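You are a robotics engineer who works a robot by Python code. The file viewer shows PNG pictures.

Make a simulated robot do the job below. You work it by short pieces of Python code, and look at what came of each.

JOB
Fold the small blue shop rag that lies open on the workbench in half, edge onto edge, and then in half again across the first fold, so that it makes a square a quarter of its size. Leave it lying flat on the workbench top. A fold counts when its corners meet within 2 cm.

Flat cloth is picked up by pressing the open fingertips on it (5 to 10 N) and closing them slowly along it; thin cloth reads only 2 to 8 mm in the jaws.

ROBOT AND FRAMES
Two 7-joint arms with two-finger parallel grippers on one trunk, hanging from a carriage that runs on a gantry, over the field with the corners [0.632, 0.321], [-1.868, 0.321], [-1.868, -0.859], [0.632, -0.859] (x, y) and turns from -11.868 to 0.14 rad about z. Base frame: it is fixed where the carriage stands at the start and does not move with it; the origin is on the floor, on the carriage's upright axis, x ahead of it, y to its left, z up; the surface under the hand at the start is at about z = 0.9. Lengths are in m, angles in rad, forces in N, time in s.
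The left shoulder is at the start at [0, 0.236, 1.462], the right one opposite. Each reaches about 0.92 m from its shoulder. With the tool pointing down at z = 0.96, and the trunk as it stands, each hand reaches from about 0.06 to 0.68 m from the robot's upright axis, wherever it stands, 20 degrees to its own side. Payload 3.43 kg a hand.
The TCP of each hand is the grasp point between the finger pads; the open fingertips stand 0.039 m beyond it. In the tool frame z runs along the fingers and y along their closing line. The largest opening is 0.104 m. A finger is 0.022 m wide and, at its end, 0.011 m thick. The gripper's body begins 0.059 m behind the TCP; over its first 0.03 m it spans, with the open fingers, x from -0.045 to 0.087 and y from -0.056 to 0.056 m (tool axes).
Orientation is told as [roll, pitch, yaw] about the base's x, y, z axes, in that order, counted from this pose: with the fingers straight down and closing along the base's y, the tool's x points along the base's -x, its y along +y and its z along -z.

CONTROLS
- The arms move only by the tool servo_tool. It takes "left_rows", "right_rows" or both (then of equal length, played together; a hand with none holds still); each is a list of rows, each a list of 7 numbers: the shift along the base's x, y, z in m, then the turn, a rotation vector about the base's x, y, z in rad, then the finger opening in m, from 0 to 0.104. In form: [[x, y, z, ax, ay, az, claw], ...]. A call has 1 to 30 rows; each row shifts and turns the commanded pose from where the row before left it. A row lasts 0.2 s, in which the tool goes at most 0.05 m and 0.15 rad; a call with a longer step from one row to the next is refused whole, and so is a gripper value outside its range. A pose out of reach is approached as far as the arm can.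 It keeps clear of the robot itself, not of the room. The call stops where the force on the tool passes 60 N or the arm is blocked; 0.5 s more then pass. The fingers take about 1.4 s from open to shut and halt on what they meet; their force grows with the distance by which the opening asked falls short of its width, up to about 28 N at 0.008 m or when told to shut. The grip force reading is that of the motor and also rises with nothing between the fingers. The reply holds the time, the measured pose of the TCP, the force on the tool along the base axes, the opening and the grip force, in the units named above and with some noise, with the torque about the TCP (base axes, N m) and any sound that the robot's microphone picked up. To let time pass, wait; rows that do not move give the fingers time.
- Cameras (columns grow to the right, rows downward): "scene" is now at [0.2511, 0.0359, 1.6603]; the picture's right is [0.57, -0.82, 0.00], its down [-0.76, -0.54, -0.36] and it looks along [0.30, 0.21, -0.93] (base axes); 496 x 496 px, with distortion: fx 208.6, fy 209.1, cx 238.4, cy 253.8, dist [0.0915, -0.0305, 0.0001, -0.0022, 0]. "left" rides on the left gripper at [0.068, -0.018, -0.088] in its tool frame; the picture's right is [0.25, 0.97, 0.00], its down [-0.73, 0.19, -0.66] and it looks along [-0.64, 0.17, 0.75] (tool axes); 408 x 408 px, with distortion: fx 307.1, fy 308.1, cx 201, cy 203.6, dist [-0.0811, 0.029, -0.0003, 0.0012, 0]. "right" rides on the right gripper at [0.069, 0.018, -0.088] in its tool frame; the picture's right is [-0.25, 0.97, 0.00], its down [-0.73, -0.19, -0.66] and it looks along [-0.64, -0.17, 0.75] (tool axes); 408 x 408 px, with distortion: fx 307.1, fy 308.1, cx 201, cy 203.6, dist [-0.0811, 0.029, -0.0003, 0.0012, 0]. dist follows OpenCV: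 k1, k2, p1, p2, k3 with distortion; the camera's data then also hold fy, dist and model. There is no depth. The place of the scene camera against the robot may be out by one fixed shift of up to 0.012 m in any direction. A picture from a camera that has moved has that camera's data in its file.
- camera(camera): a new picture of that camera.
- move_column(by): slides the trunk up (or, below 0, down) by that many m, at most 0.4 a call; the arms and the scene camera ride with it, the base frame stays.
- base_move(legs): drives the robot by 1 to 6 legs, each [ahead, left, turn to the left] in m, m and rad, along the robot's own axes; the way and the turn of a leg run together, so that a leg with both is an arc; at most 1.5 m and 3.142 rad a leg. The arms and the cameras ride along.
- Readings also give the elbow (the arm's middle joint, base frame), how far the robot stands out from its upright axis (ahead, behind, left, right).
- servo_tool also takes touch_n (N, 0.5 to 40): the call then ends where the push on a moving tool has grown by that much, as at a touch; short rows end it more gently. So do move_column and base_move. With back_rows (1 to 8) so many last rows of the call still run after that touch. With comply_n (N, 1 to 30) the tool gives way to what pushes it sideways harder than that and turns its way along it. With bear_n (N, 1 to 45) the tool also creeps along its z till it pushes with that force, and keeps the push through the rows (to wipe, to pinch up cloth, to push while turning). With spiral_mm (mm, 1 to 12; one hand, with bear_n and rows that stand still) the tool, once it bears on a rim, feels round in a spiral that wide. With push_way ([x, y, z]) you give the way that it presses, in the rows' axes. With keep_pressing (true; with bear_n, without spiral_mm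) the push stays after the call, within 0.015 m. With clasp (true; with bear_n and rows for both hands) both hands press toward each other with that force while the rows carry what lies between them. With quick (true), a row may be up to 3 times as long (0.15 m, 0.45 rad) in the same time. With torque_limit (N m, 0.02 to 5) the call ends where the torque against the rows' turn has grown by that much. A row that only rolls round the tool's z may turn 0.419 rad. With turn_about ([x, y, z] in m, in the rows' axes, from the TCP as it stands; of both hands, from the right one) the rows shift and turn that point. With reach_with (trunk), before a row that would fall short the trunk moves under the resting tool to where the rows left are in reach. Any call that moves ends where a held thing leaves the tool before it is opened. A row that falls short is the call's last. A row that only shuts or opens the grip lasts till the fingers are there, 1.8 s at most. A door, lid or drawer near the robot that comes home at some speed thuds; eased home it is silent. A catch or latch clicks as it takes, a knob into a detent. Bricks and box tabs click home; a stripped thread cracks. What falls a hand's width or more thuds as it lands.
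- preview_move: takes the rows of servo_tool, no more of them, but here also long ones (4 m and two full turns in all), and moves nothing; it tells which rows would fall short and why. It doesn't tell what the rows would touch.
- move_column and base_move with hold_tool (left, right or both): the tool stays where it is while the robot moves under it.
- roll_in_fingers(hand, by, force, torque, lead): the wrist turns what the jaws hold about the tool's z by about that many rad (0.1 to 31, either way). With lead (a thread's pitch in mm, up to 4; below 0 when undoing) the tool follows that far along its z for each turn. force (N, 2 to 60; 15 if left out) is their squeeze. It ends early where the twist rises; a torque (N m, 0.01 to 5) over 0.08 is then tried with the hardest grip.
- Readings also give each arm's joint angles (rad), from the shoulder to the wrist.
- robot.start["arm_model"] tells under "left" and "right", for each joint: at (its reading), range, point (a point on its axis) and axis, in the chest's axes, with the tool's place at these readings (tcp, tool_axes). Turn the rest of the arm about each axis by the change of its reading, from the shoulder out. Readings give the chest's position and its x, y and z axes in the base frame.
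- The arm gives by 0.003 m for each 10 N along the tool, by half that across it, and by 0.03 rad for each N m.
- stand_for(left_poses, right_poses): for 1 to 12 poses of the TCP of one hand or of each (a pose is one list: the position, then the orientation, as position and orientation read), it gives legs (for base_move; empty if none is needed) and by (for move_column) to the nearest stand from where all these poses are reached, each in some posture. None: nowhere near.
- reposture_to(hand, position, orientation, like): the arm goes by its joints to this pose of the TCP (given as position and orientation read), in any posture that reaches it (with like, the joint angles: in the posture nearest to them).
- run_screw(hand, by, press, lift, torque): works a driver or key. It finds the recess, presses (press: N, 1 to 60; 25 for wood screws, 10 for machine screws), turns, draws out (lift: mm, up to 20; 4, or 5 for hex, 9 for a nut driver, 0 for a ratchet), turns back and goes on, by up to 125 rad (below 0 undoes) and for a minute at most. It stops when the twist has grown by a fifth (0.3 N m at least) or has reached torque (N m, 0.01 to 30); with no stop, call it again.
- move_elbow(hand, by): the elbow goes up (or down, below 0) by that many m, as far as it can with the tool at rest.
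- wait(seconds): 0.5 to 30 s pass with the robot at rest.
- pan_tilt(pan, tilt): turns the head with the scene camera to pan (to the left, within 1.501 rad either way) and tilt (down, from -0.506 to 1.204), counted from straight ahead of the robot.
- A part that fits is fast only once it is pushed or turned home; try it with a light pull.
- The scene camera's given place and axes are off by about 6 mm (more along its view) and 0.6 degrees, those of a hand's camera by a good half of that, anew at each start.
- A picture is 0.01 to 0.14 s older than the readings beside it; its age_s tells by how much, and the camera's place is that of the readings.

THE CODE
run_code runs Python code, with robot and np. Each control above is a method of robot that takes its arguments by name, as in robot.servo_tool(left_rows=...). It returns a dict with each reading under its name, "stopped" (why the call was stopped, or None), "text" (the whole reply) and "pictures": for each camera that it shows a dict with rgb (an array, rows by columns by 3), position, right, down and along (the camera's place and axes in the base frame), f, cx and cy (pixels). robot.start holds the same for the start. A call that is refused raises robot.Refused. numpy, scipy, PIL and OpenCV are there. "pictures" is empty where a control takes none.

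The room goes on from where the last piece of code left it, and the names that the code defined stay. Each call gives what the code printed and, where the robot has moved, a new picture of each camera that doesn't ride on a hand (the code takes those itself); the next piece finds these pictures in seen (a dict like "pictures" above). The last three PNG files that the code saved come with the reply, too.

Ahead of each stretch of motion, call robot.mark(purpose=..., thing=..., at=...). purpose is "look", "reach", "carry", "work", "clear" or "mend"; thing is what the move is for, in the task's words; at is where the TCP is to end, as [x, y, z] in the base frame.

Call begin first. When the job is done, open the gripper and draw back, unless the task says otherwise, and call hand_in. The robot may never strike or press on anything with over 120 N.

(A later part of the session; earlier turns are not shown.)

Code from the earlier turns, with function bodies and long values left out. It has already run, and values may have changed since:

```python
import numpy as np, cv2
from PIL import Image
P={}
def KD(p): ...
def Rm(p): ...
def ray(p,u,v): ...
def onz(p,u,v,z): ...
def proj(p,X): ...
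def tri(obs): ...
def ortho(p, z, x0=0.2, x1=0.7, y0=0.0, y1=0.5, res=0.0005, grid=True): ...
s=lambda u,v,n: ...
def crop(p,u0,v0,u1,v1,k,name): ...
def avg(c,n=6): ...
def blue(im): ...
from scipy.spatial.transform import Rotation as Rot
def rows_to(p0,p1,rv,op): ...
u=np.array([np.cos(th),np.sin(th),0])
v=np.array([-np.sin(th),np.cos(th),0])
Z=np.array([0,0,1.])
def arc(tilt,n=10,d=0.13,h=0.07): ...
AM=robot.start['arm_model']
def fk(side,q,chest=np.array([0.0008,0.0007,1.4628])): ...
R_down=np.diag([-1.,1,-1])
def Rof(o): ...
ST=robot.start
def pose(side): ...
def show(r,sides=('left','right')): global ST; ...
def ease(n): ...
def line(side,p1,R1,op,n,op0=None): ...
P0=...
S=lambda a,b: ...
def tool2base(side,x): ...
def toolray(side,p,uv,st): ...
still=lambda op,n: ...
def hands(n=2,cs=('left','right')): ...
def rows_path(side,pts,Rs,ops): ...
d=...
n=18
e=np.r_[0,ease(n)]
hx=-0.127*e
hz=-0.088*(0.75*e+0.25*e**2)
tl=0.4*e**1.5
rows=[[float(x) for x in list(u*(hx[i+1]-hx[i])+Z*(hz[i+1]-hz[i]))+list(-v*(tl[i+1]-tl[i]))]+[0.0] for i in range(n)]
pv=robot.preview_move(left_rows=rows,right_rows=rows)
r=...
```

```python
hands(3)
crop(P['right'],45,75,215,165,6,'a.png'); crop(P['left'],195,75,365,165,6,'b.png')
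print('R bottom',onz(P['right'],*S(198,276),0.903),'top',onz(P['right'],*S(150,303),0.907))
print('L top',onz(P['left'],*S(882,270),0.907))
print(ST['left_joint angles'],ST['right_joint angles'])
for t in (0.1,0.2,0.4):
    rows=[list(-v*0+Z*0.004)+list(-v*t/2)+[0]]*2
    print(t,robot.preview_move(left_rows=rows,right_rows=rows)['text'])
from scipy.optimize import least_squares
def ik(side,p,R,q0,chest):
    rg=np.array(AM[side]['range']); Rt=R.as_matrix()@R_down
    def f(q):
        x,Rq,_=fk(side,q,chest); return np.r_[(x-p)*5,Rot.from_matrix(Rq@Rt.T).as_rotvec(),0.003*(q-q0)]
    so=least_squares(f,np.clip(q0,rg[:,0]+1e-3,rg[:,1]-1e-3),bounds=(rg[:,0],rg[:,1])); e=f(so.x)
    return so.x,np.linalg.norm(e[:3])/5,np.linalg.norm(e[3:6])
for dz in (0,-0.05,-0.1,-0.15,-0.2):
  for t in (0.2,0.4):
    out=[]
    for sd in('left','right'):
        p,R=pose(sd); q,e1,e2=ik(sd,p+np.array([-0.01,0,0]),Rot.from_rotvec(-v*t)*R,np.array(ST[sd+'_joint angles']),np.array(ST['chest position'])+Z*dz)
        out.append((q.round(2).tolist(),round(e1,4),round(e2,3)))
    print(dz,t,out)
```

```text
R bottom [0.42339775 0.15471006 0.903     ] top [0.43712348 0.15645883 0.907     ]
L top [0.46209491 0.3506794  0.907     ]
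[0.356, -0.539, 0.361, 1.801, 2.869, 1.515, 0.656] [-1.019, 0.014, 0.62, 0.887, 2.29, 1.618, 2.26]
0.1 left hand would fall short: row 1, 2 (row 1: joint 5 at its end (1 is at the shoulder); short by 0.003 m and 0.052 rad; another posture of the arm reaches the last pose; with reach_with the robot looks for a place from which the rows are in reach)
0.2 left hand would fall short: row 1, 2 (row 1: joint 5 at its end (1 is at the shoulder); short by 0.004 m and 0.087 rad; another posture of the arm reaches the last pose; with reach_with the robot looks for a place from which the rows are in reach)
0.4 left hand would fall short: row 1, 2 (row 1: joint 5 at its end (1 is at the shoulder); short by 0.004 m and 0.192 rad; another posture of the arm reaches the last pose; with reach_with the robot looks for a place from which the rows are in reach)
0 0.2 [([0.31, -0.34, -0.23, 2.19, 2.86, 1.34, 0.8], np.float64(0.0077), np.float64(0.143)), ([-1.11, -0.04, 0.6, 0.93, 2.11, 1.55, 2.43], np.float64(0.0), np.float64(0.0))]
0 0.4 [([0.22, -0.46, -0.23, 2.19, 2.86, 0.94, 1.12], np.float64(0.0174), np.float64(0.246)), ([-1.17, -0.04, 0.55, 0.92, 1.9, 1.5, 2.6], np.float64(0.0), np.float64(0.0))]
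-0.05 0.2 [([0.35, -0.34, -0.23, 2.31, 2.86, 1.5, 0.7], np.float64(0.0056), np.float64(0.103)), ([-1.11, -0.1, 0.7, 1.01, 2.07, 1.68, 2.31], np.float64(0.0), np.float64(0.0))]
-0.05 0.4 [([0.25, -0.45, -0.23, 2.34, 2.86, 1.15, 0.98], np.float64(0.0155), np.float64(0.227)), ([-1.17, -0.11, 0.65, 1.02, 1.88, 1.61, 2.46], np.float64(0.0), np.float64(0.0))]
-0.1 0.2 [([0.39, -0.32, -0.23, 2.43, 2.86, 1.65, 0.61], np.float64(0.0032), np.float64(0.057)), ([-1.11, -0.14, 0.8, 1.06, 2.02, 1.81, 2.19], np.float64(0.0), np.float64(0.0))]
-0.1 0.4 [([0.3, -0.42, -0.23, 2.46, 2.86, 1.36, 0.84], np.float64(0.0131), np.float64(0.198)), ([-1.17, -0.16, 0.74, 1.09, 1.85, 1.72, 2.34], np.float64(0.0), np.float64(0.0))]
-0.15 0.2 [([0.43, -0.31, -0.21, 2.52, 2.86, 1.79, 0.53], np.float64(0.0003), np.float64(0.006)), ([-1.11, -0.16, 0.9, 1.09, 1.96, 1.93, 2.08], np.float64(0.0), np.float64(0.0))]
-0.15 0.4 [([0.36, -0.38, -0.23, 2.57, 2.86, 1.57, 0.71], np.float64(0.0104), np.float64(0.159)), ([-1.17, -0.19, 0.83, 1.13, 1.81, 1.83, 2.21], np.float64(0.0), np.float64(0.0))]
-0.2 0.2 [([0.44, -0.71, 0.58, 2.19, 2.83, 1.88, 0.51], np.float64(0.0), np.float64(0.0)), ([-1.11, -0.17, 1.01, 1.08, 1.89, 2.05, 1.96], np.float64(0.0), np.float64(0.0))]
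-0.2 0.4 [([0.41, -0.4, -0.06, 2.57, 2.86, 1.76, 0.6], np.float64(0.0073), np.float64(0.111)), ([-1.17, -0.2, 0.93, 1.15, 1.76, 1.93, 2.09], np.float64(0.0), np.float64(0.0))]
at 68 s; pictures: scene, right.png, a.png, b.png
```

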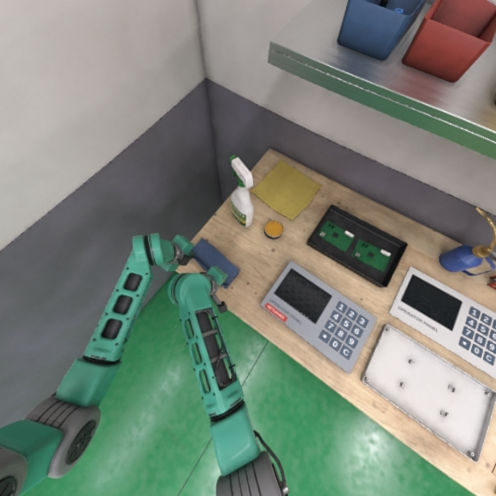

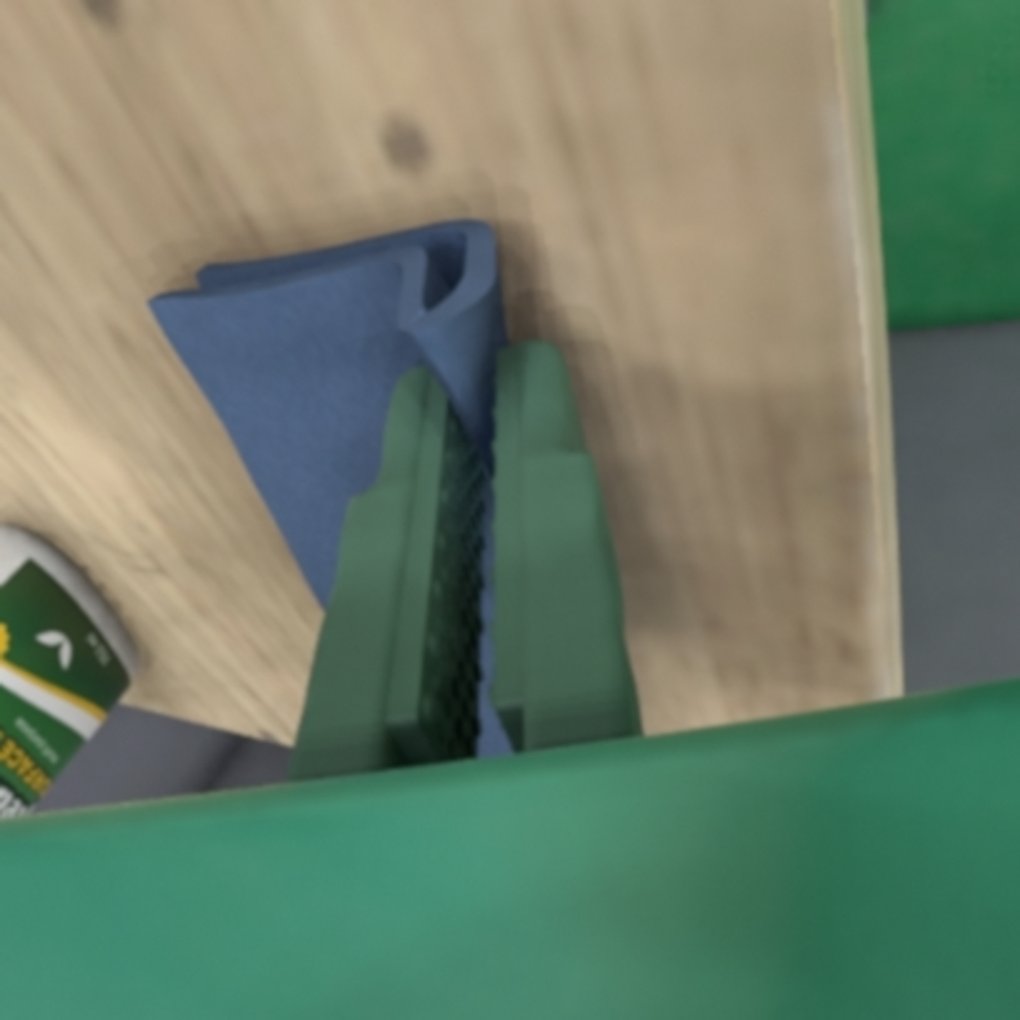

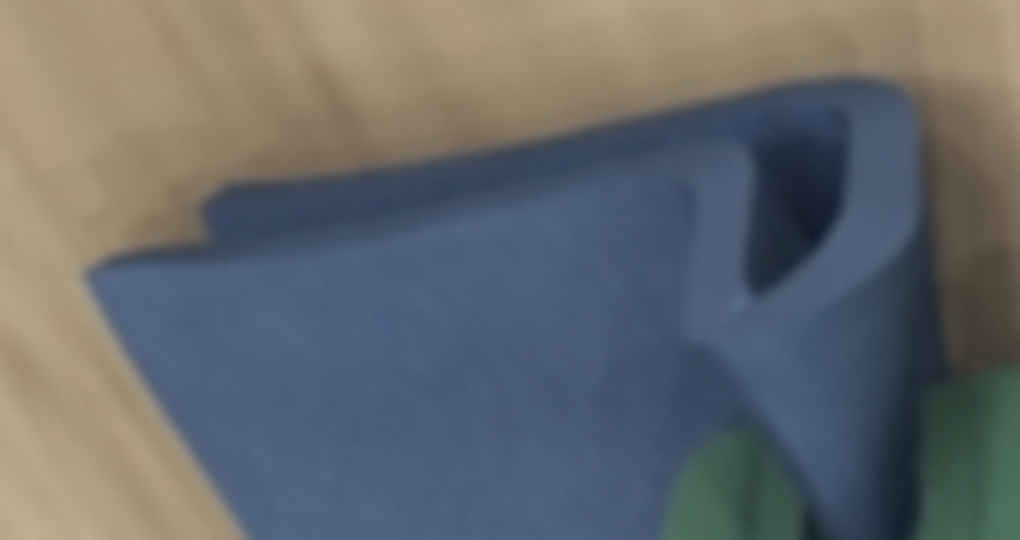

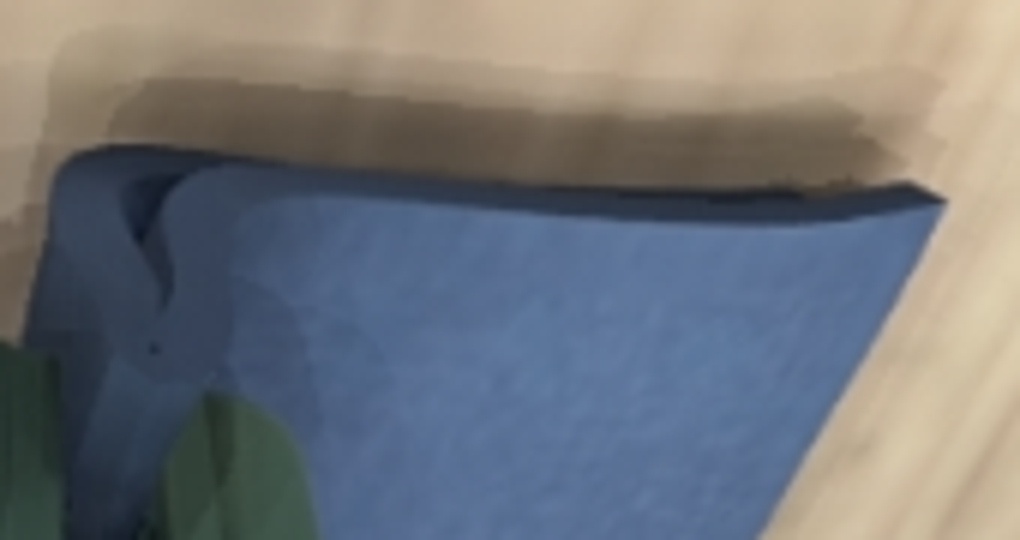

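```python
print('wall',onz(P0['left'],*s(582,388,408),0),onz(P0['left'],*s(733,0,408),0))
ch=np.array(ST['chest position'])
def follow(sd,poses,q,chest):
    worst=0
    for p,R in poses:
        q,e1,e2=ik(sd,p,R,q,chest); worst=max(worst,e1*10,e2)
    return q,worst
for sh in [(-0.1,0,0),(-0.15,0,0),(-0.2,0,0),(-0.15,0,-0.15),(-0.2,0,-0.15),(-0.1,0.25,0),(-0.15,0.25,0),(-0.25,0,-0.2)]:
    out=[]
    for sd in('left','right'):
        p,R=pose(sd); q=np.array(ST[sd+'_joint angles'])
        for k in (0.33,0.66,1): q,_,_=ik(sd,p,R,q,ch+np.array(sh)*k)
        best=0
        for t in np.arange(0.1,0.95,0.1):
            tip=p+R.as_matrix()@R_down@np.array([0,0,0.023]); Rn=Rot.from_rotvec(-v*t)*R
            q2,e1,e2=ik(sd,tip-u*0.012*t-Rn.as_matrix()@R_down@np.array([0,0,0.023]),Rn,q,ch+np.array(sh))
            if e1<0.001 and e2<0.01: best=t;q=q2
            else: break
        out.append((round(best+0.4,2),q.round(2).tolist()))
    print(sh,out)
```

```text
wall [0.98745762 0.74026489 0.        ] [0.3323087  0.73450398 0.        ]
(-0.1, 0, 0) [(0.4, [0.27, -0.23, 0.35, 1.53, 2.83, 1.53, 0.74]), (np.float64(1.1), [-1.08, 0.27, 0.27, 0.69, 1.58, 1.27, 2.94])]
(-0.15, 0, 0) [(0.4, [0.24, -0.06, 0.32, 1.37, 2.83, 1.51, 0.78]), (np.float64(1.1), [-0.99, 0.46, 0.12, 0.6, 1.58, 1.16, 3.0])]
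(-0.2, 0, 0) [(0.4, [0.22, 0.13, 0.27, 1.2, 2.84, 1.46, 0.82]), (np.float64(1.0), [-0.9, 0.79, -0.22, 0.6, 1.71, 1.04, 2.95])]
(-0.15, 0, -0.15) [(np.float64(0.6), [0.28, -0.23, 0.5, 1.69, 2.83, 1.69, 0.71]), (np.float64(1.3), [-1.03, 0.13, 0.49, 0.89, 1.47, 1.33, 2.71])]
(-0.2, 0, -0.15) [(np.float64(0.6), [0.25, -0.06, 0.46, 1.54, 2.83, 1.66, 0.74]), (np.float64(1.3), [-0.95, 0.28, 0.39, 0.81, 1.49, 1.23, 2.75])]
(-0.1, 0.25, 0) [(np.float64(1.2), [-0.48, -0.36, 0.01, 1.65, 1.82, 0.45, 2.8]), (np.float64(1.2), [-0.71, -0.47, 0.38, 1.36, 1.56, 0.89, 2.97])]
(-0.15, 0.25, 0) [(np.float64(1.2), [-0.41, -0.22, 0.0, 1.54, 1.94, 0.38, 2.68]), (np.float64(1.2), [-0.61, -0.33, 0.35, 1.27, 1.6, 0.79, 2.95])]
(-0.25, 0, -0.2) [(np.float64(0.7), [0.24, 0.15, 0.3, 1.57, 2.86, 1.64, 0.77]), (np.float64(1.3), [-0.88, 0.4, 0.35, 0.82, 1.57, 1.18, 2.65])]
at 68 s; pictures: none, as the robot has not moved
```

```python
robot.mark(purpose='work',thing='blue shop rag',at=[0.362,0.335,0.958])
rows=[[float(x) for x in list(-u*a+Z*b)]+[0,0,0,0.0] for a,b in [(0.0005,0.004),(0.0005,0.006),(0.0005,0.006),(0.0005,0.004)]]
r=robot.servo_tool(left_rows=rows,right_rows=rows); show(r)
hands(2)
crop(P['right'],45,55,215,165,6,'a.png'); crop(P['left'],195,55,365,165,6,'b.png')
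```

```text
stopped None t 69.4
left [0.3635, 0.3349, 0.9563] [0.386, 0.004, -1.667] F [0.3, -0.1, -0.3] T [0.01, 0.1, -0.01] op 0.0042 g 28.0
right [0.344, 0.1837, 0.9551] [-0.401, -0.001, 1.467] F [-0.1, 0.9, 0.4] T [0.01, 0.02, -0.02] op 0.0058 g 4.0
at 69 s; pictures: scene, right.png, a.png, b.png
```

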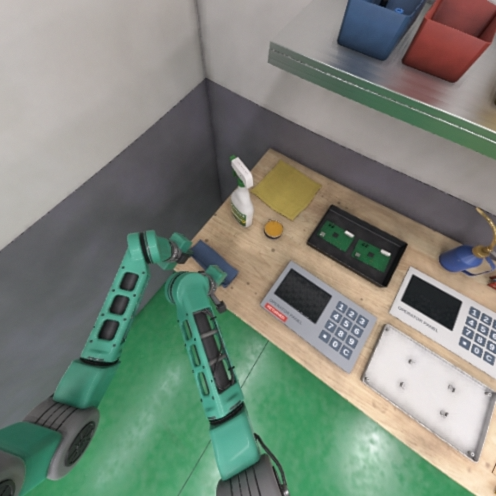

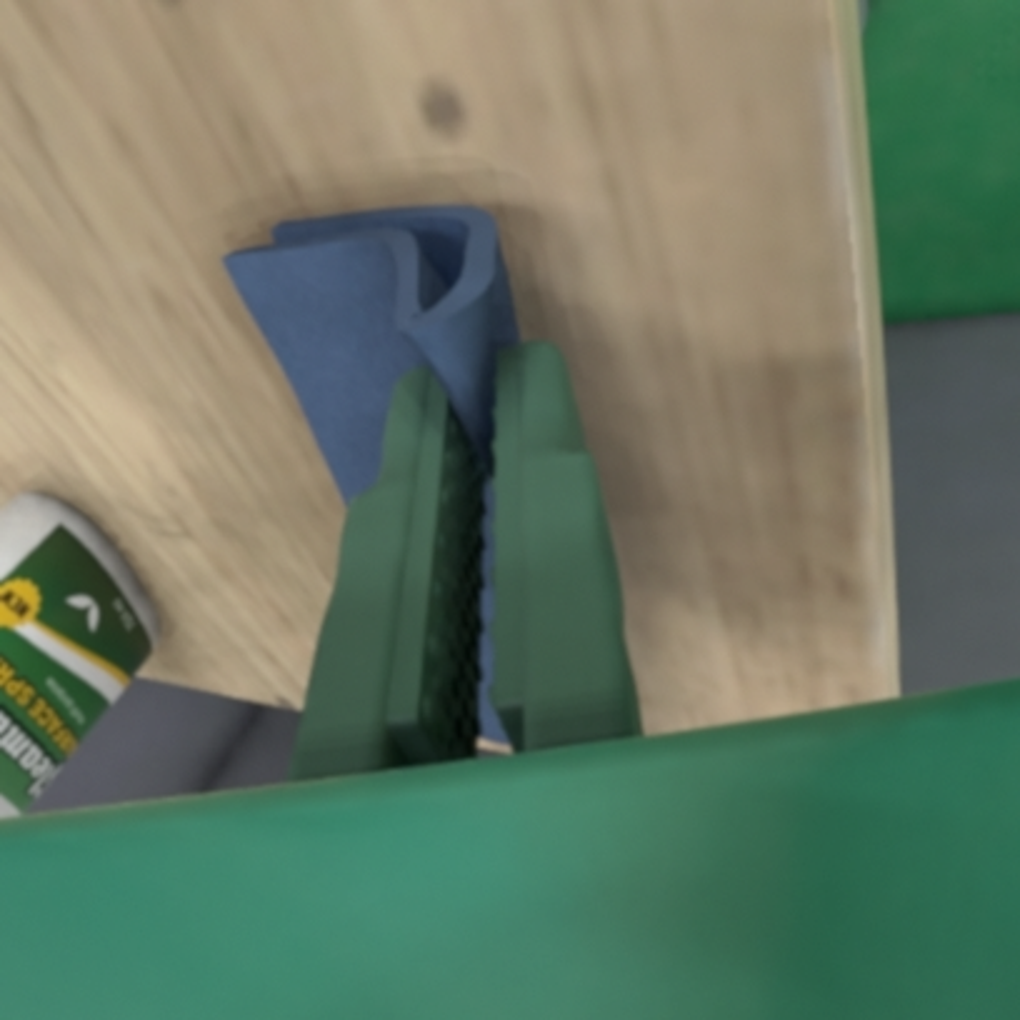

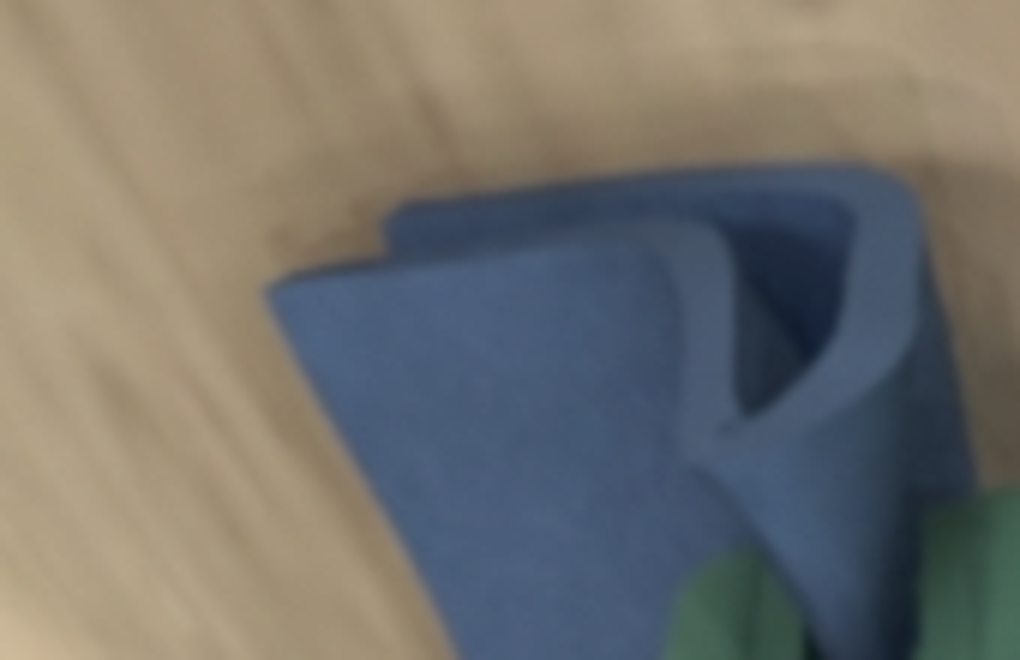

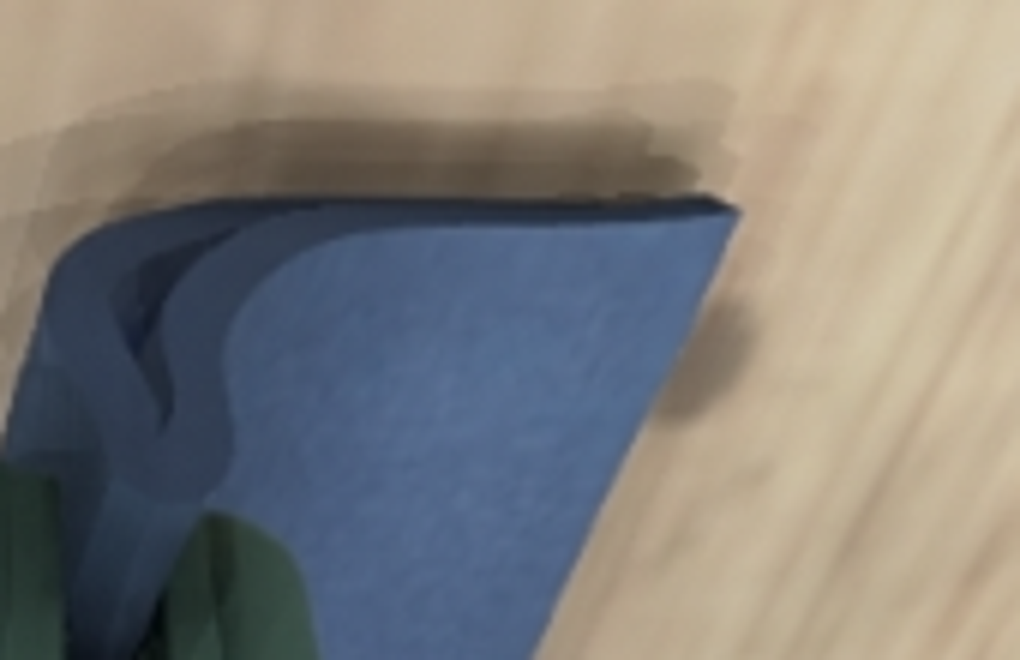

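```python
cr=lambda a,b,u0,v0,k:((a+.5)/k-.5+u0,(b+.5)/k-.5+v0)
print('R bottom',onz(P['right'],*cr(383,222,45,55,6),0.904),'top',onz(P['right'],*cr(264,292,45,55,6),0.908))
print('L bottom(under face)',onz(P['left'],*cr(640,196,195,55,6),0.9005),'top under',onz(P['left'],*cr(710,194,195,55,6),0.9045),'top',onz(P['left'],*cr(742,211,195,55,6),0.908))
im=P['left']['rgb'][70:110,270:330].astype(float); im=np.clip((im/255)**0.6*255,0,255).astype(np.uint8)
Image.fromarray(im).resize((1080,720),Image.BICUBIC).save('b.png')
def tip(sd,l=0.023):
    p,R=pose(sd); return p+R.as_matrix()@R_down@np.array([0,0,l])
print(tip('left'),tip('right'))
def tilt_rows(sd,dt,shift,n,op=0.0,axis=None):
    axis=-v if axis is None else axis
    p,R=pose(sd); t0=tip(sd); pts=[];Rs=[]
    for e in ease(n):
        Rn=Rot.from_rotvec(axis*dt*e)*R; pts.append(t0+np.array(shift)*e-Rn.as_matrix()@R_down@np.array([0,0,0.023])); Rs.append(Rn)
    return rows_path(sd,pts,Rs,[op]*n)
for dt in (0.4,0.5,0.6,0.7):
    print(dt,robot.preview_move(right_rows=tilt_rows('right',dt,-u*0.02-Z*0.012,8),left_rows=tilt_rows('left',0,-u*0.012-Z*0.014,8))['text'])
```

```text
R bottom [0.41463822 0.15600108 0.904     ] top [0.42894029 0.15816429 0.908     ]
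L bottom(under face) [0.44249029 0.35017597 0.9005    ] top under [0.44682224 0.35225859 0.9045    ] top [0.4478959 0.3522486 0.908    ]
[0.37212732 0.33415308 0.93499246] [0.35293168 0.18279087 0.93392457]
0.4 every row is in reach
0.5 every row is in reach
0.6 every row is in reach
0.7 every row is in reach
at 69 s; pictures: scene, b.png
```

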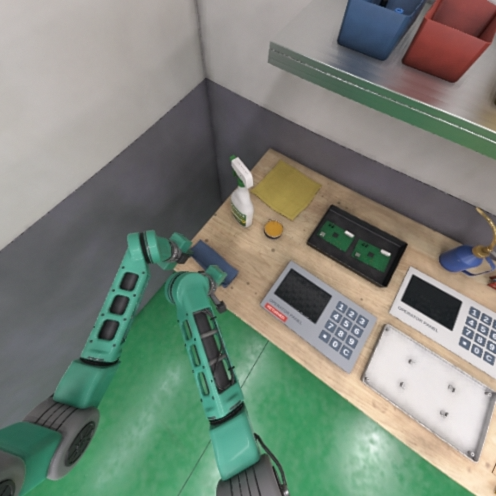

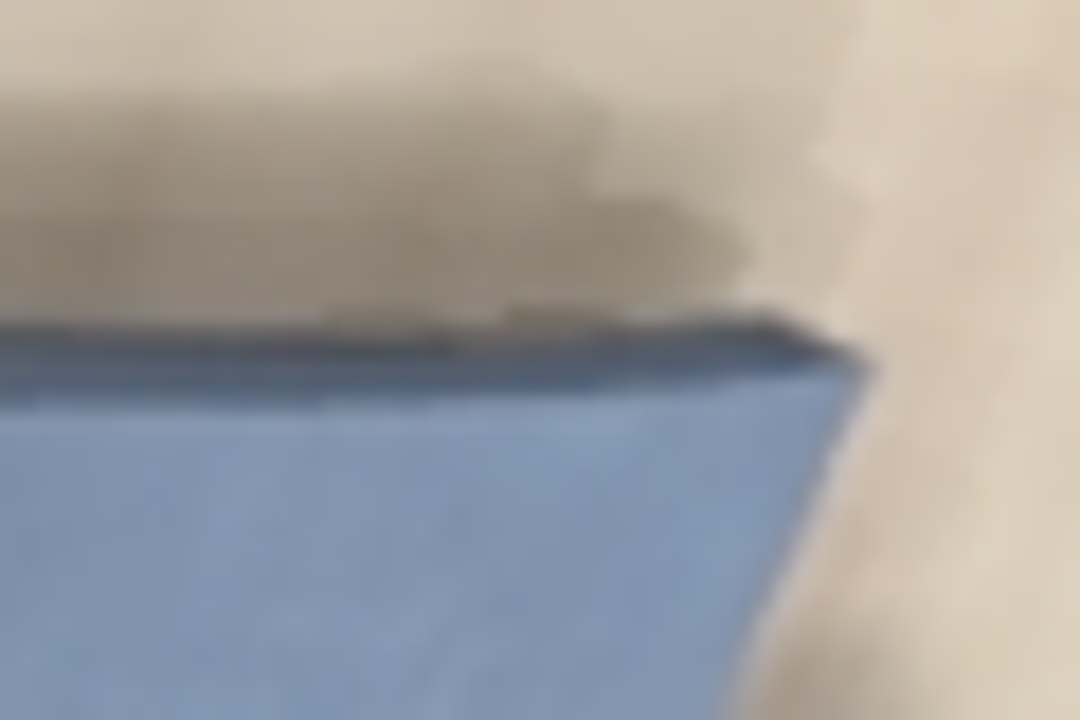

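```python
robot.mark(purpose='work',thing='blue shop rag',at=[0.314,0.187,0.934])
rr=tilt_rows('right',0.65,-u*0.02-Z*0.012,10); lr=tilt_rows('left',0,-u*0.016-Z*0.016,10)
r=robot.servo_tool(left_rows=lr,right_rows=rr); show(r); print(tip('left'),tip('right'))
hands(2)
```

```text
stopped None t 71.8
left [0.3461, 0.3356, 0.9391] [0.388, 0.004, -1.667] F [-0.2, -0.1, -0.1] T [-0.01, 0.08, -0.03] op 0.0042 g 27.8
right [0.3135, 0.186, 0.9323] [-1.055, -0.004, 1.468] F [-0.4, 0.1, 0.7] T [-0.01, 0.02, 0.0] op 0.0058 g 4.0
[0.35476971 0.33484892 0.91780982] [0.33340674 0.18399204 0.92095585]
at 72 s; pictures: scene, left.png, right.png
```

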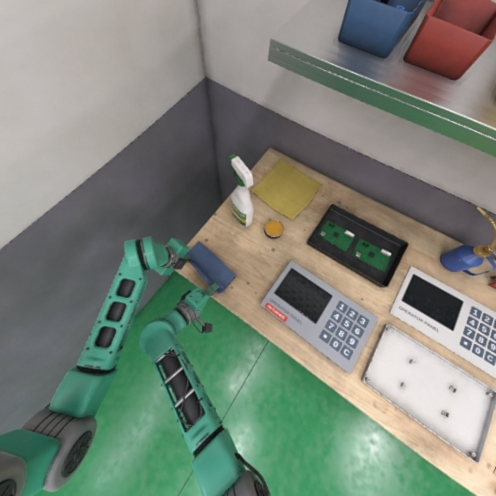

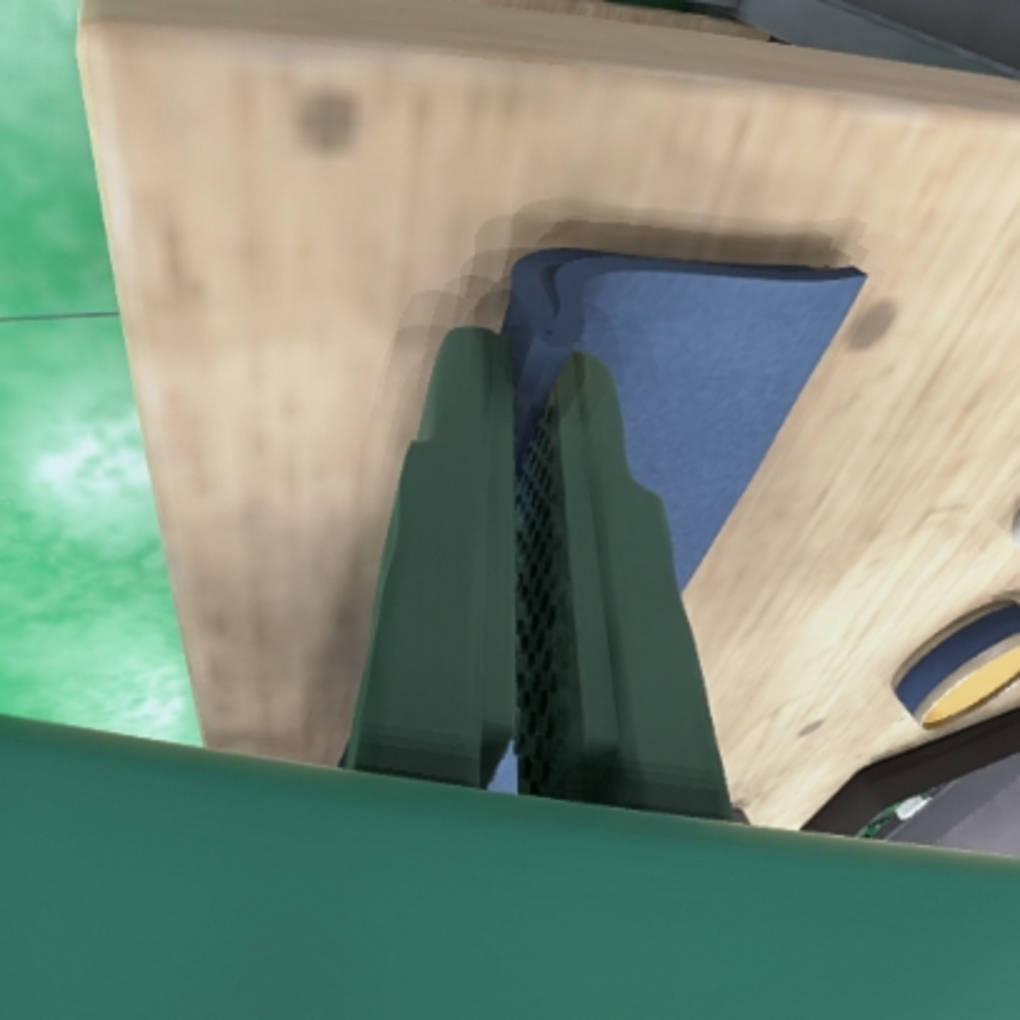

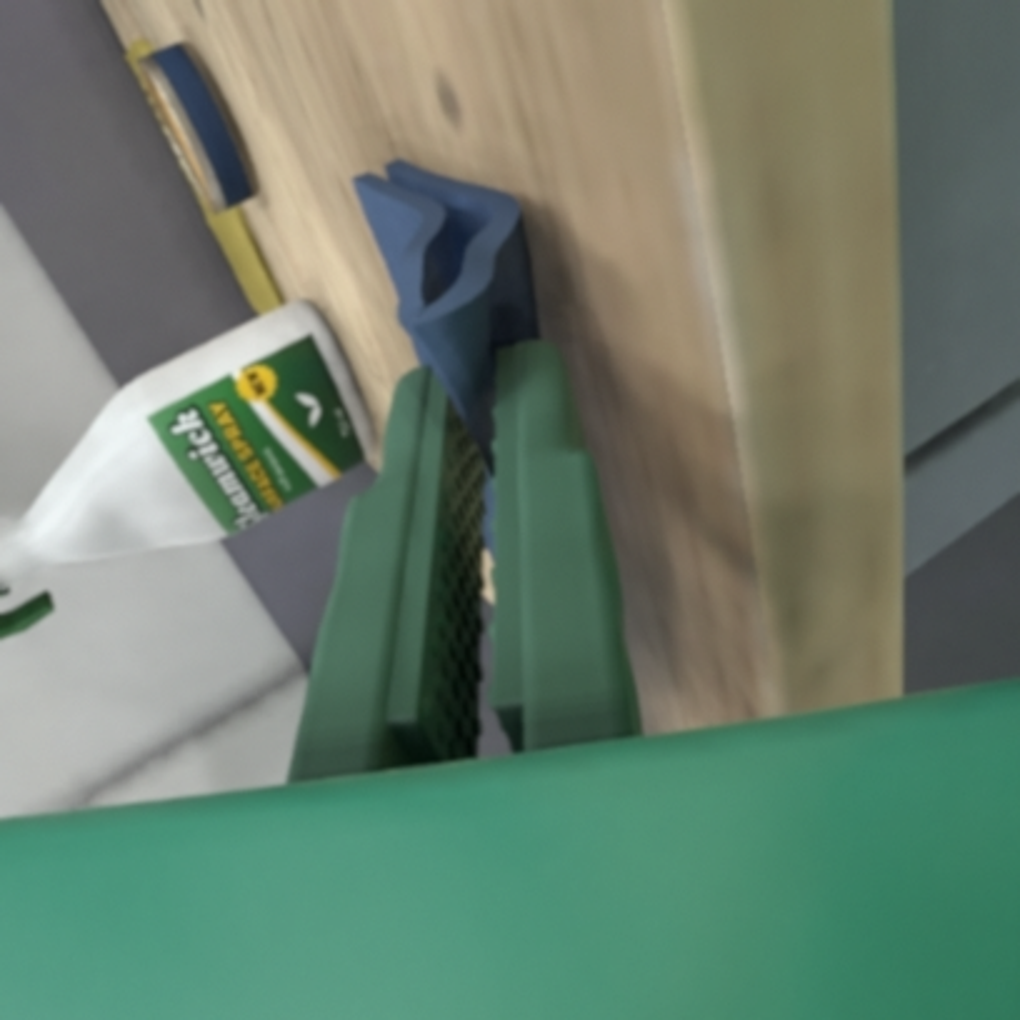

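```python
def onplane(p,uv,ax,val):
    o,d=ray(p,*uv); return o+d*(val-o[ax])/d[ax]
print('bottom',onplane(P['right'],S(385,168),1,0.157),'top',onplane(P['right'],S(354,179),1,0.159))
def mk(steps): return [[float(x) for x in list(u*a+v*b+Z*c)]+[0,0,0,o] for a,b,c,o in steps]
lr=mk([(0,0,0.001,0.012),(0,0,0.002,0.019),(-0.002,0,0.003,0.026),(-0.005,0,0.002,0.026),(-0.008,0,0.002,0.026),(-0.009,0,0.003,0.026),(-0.008,0,0.006,0.026),(-0.004,0,0.012,0.026)])
rr=mk([(0,0,0.001,0.012),(0.001,0,0.003,0.018),(0,0,0.003,0.024),(-0.006,0,0.001,0.024),(-0.010,0,0.0,0.024),(-0.012,0,0.001,0.024),(-0.010,0,0.004,0.024),(-0.006,0,0.010,0.024)])
pv=robot.preview_move(left_rows=lr,right_rows=rr); print(pv['text'])
```

```text
bottom [0.41704298 0.157      0.90126532] top [0.43445894 0.159      0.90513406]
every row is in reach
at 72 s; pictures: scene
```

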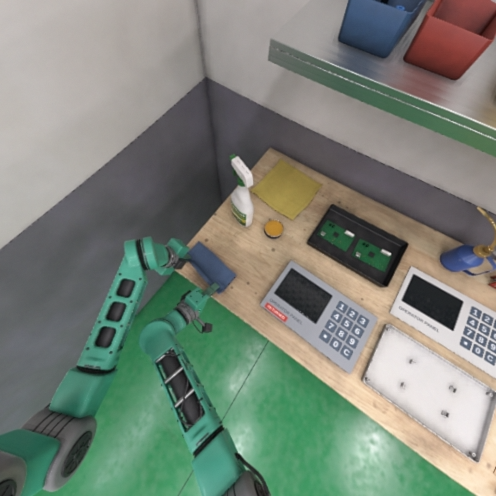

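```python
P['scene']=avg('scene',8)
crop(P['scene'],175,230,255,310,12,'a.png')
crop(P['right'],125,50,225,150,10,'b.png')
for z0 in (0.900,0.902,0.904):
    b=onz(P['right'],*S(385,168),z0)
    print(z0,b.round(4),[(dz,(onz(P['right'],*S(354,179),z0+dz)-b).round(4).tolist()) for dz in (0.003,0.004,0.005,0.006,0.007,0.008)])
Image.fromarray(ortho(P['scene'],0.905,0.28,0.48,0.12,0.4,0.0003)).save('c.png')
```

```text
0.9 [0.4213 0.1576 0.9   ] [(0.003, [0.0215, 0.0026, 0.003]), (0.004, [0.0176, 0.002, 0.004]), (0.005, [0.0137, 0.0014, 0.005]), (0.006, [0.0098, 0.0009, 0.006]), (0.007, [0.0059, 0.0003, 0.007]), (0.008, [0.0021, -0.0003, 0.008])]
0.902 [0.4146 0.1566 0.902 ] [(0.003, [0.0204, 0.0024, 0.003]), (0.004, [0.0165, 0.0019, 0.004]), (0.005, [0.0126, 0.0013, 0.005]), (0.006, [0.0087, 0.0007, 0.006]), (0.007, [0.0048, 0.0001, 0.007]), (0.008, [0.0009, -0.0004, 0.008])]
0.904 [0.4079 0.1556 0.904 ] [(0.003, [0.0193, 0.0023, 0.003]), (0.004, [0.0154, 0.0017, 0.004]), (0.005, [0.0115, 0.0011, 0.005]), (0.006, [0.0076, 0.0006, 0.006]), (0.007, [0.0037, -0.0, 0.007]), (0.008, [-0.0002, -0.0006, 0.008])]
at 72 s; pictures: a.png, b.png, c.png
```

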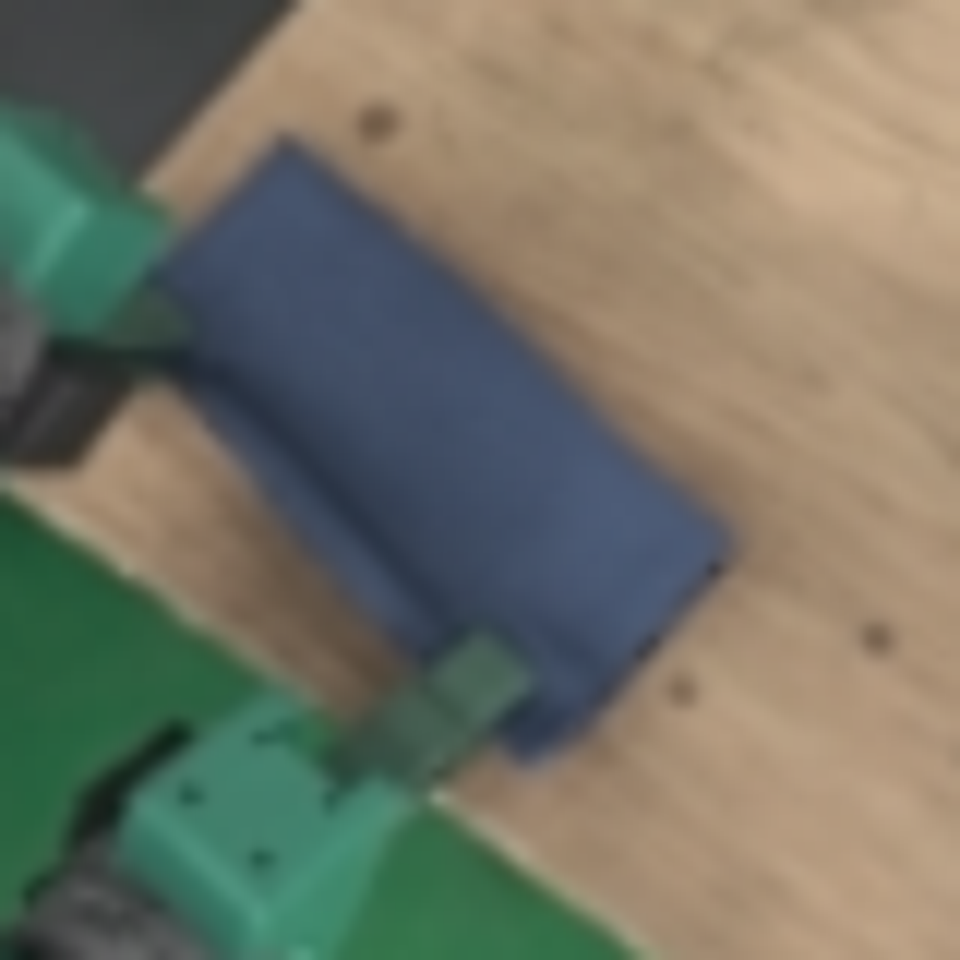

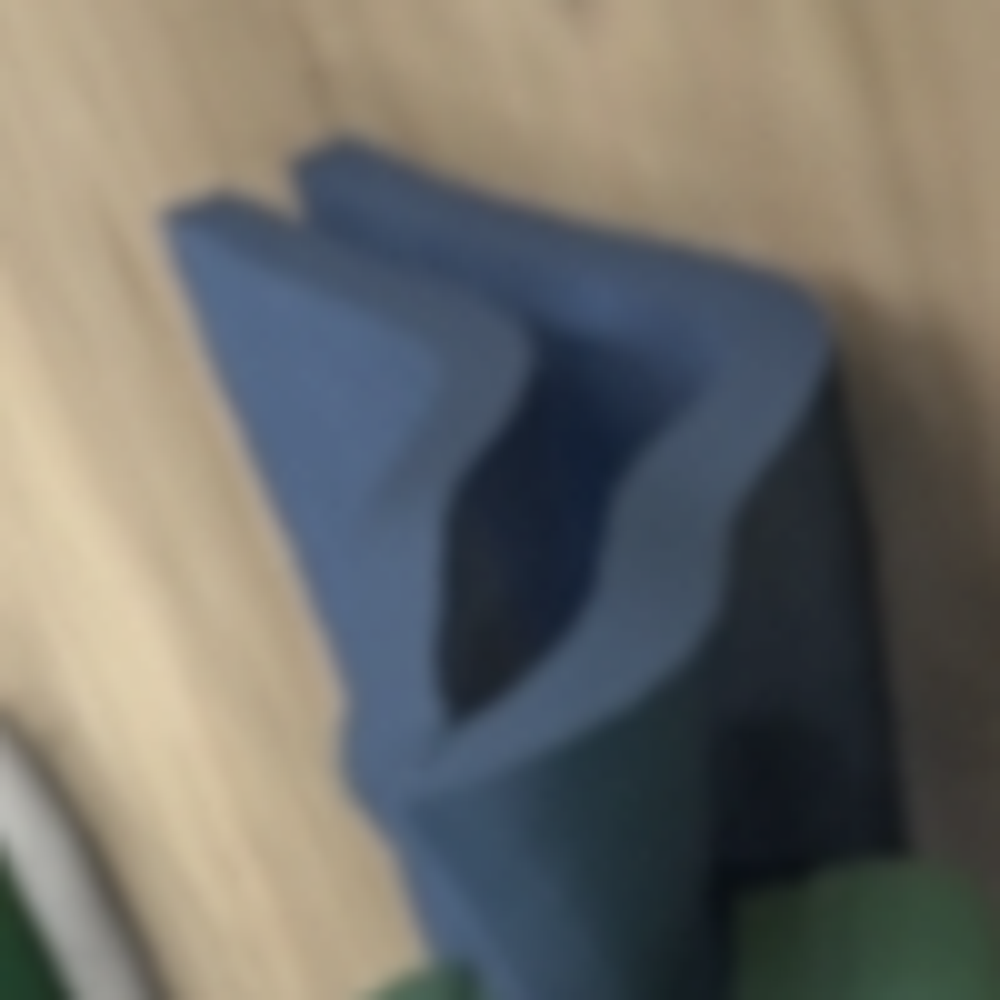

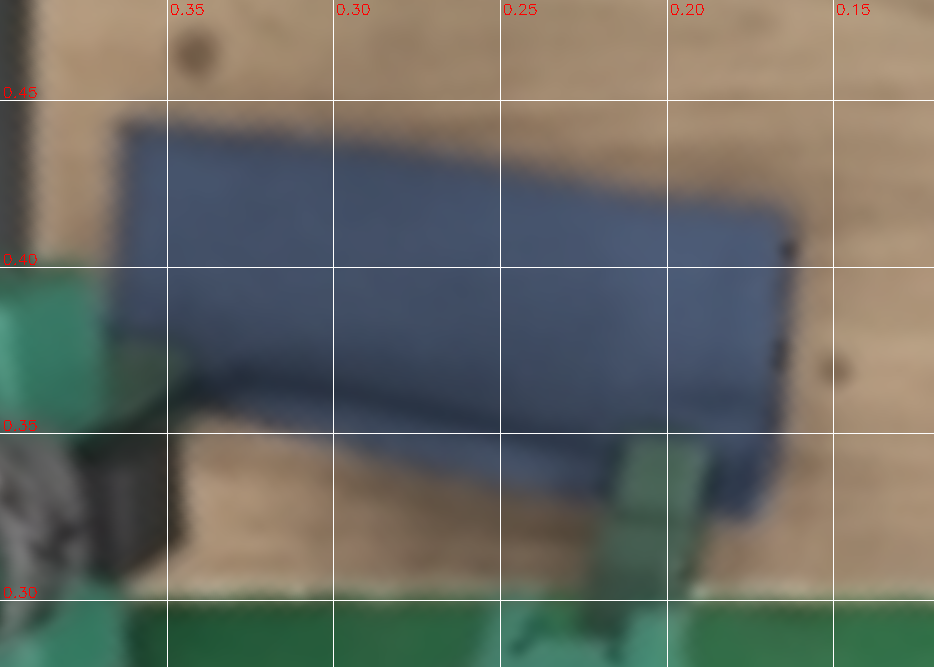

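```python
robot.mark(purpose='clear',thing='blue shop rag',at=[0.310,0.339,0.970])
r=robot.servo_tool(left_rows=lr,right_rows=rr); show(r)
hands(2)
P['scene']=avg('scene',4)
Image.fromarray(ortho(P['scene'],0.905,0.28,0.48,0.12,0.4,0.0003)).save('c.png')
```

```text
stopped None t 73.9
left [0.3116, 0.3414, 0.9706] [0.386, 0.004, -1.667] F [0.7, 0.2, 0.3] T [0.02, 0.04, 0.0] op 0.0254 g 0.1
right [0.2715, 0.1918, 0.9546] [-1.052, -0.004, 1.468] F [0.1, 0.3, 0.0] T [-0.01, -0.01, 0.0] op 0.0235 g 0.1
at 74 s; pictures: scene, left.png, right.png, c.png
```

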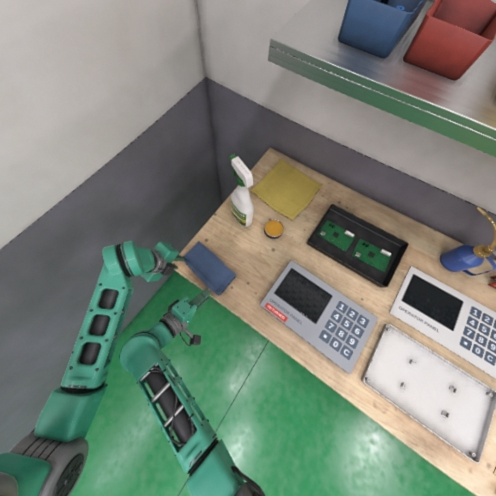

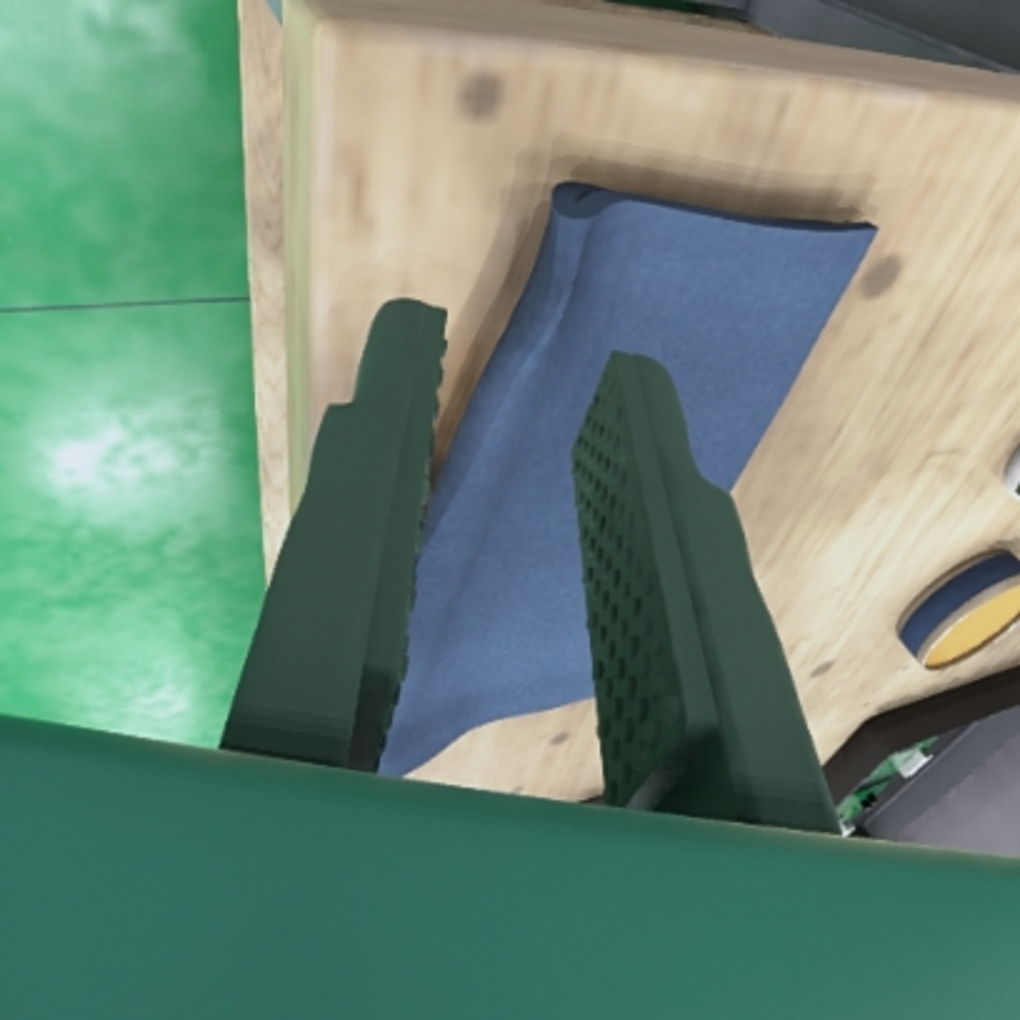

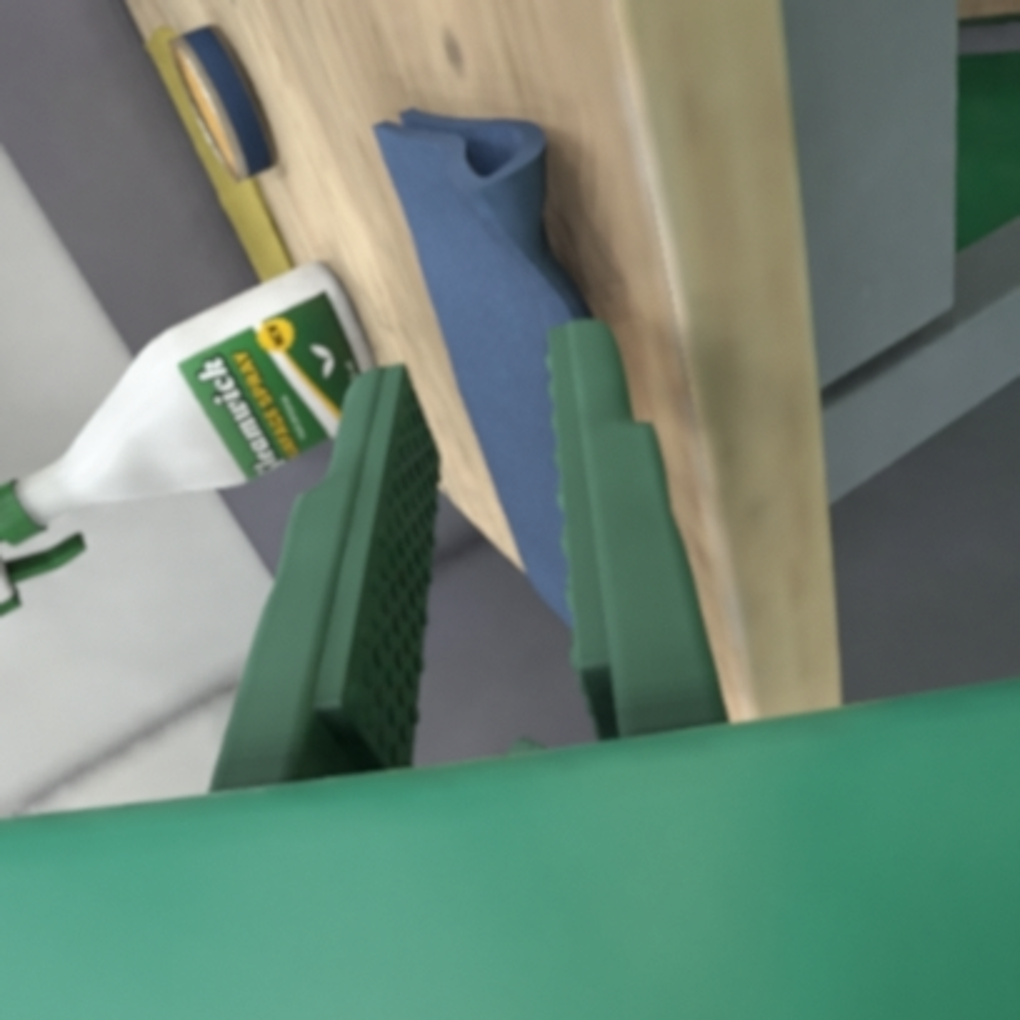

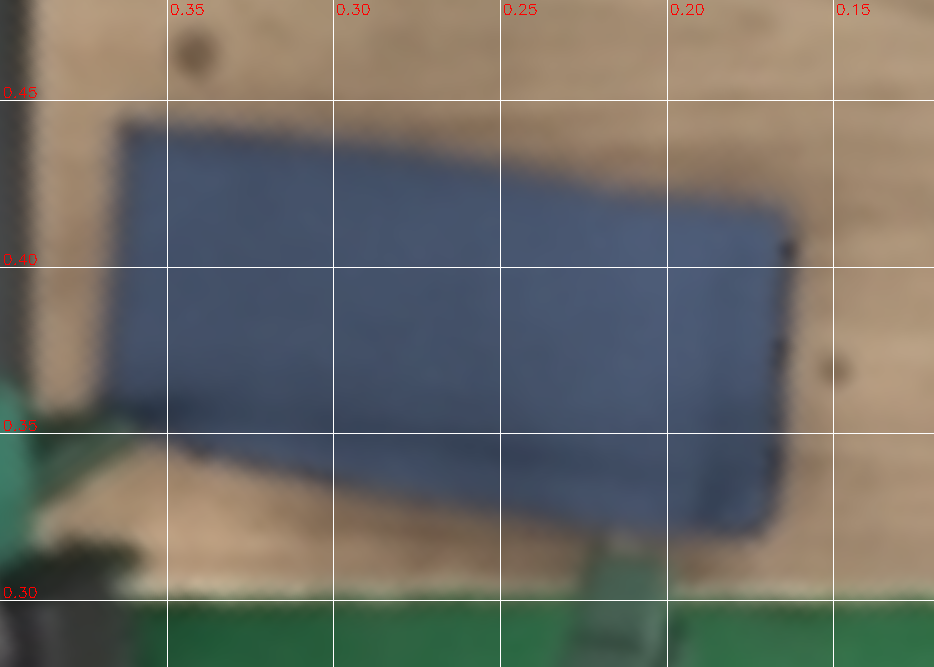

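```python
hands(4)
def crop2(p,u0,v0,u1,v1,k,name,g=0.7):
    im=(np.clip(p['rgb'][v0:v1,u0:u1]/255.,0,1)**g*255).astype(np.uint8)
    Image.fromarray(im).resize(((u1-u0)*k,(v1-v0)*k),Image.BICUBIC).save(name)
crop2(P['left'],190,45,370,165,6,'a.png'); crop2(P['right'],135,25,245,135,9,'b.png')
Image.fromarray(ortho(P['left'],0.908,0.28,0.48,0.12,0.4,0.0003)).save('c.png')
P2=dict(P)
```

```text
at 74 s; pictures: a.png, b.png, c.png
```

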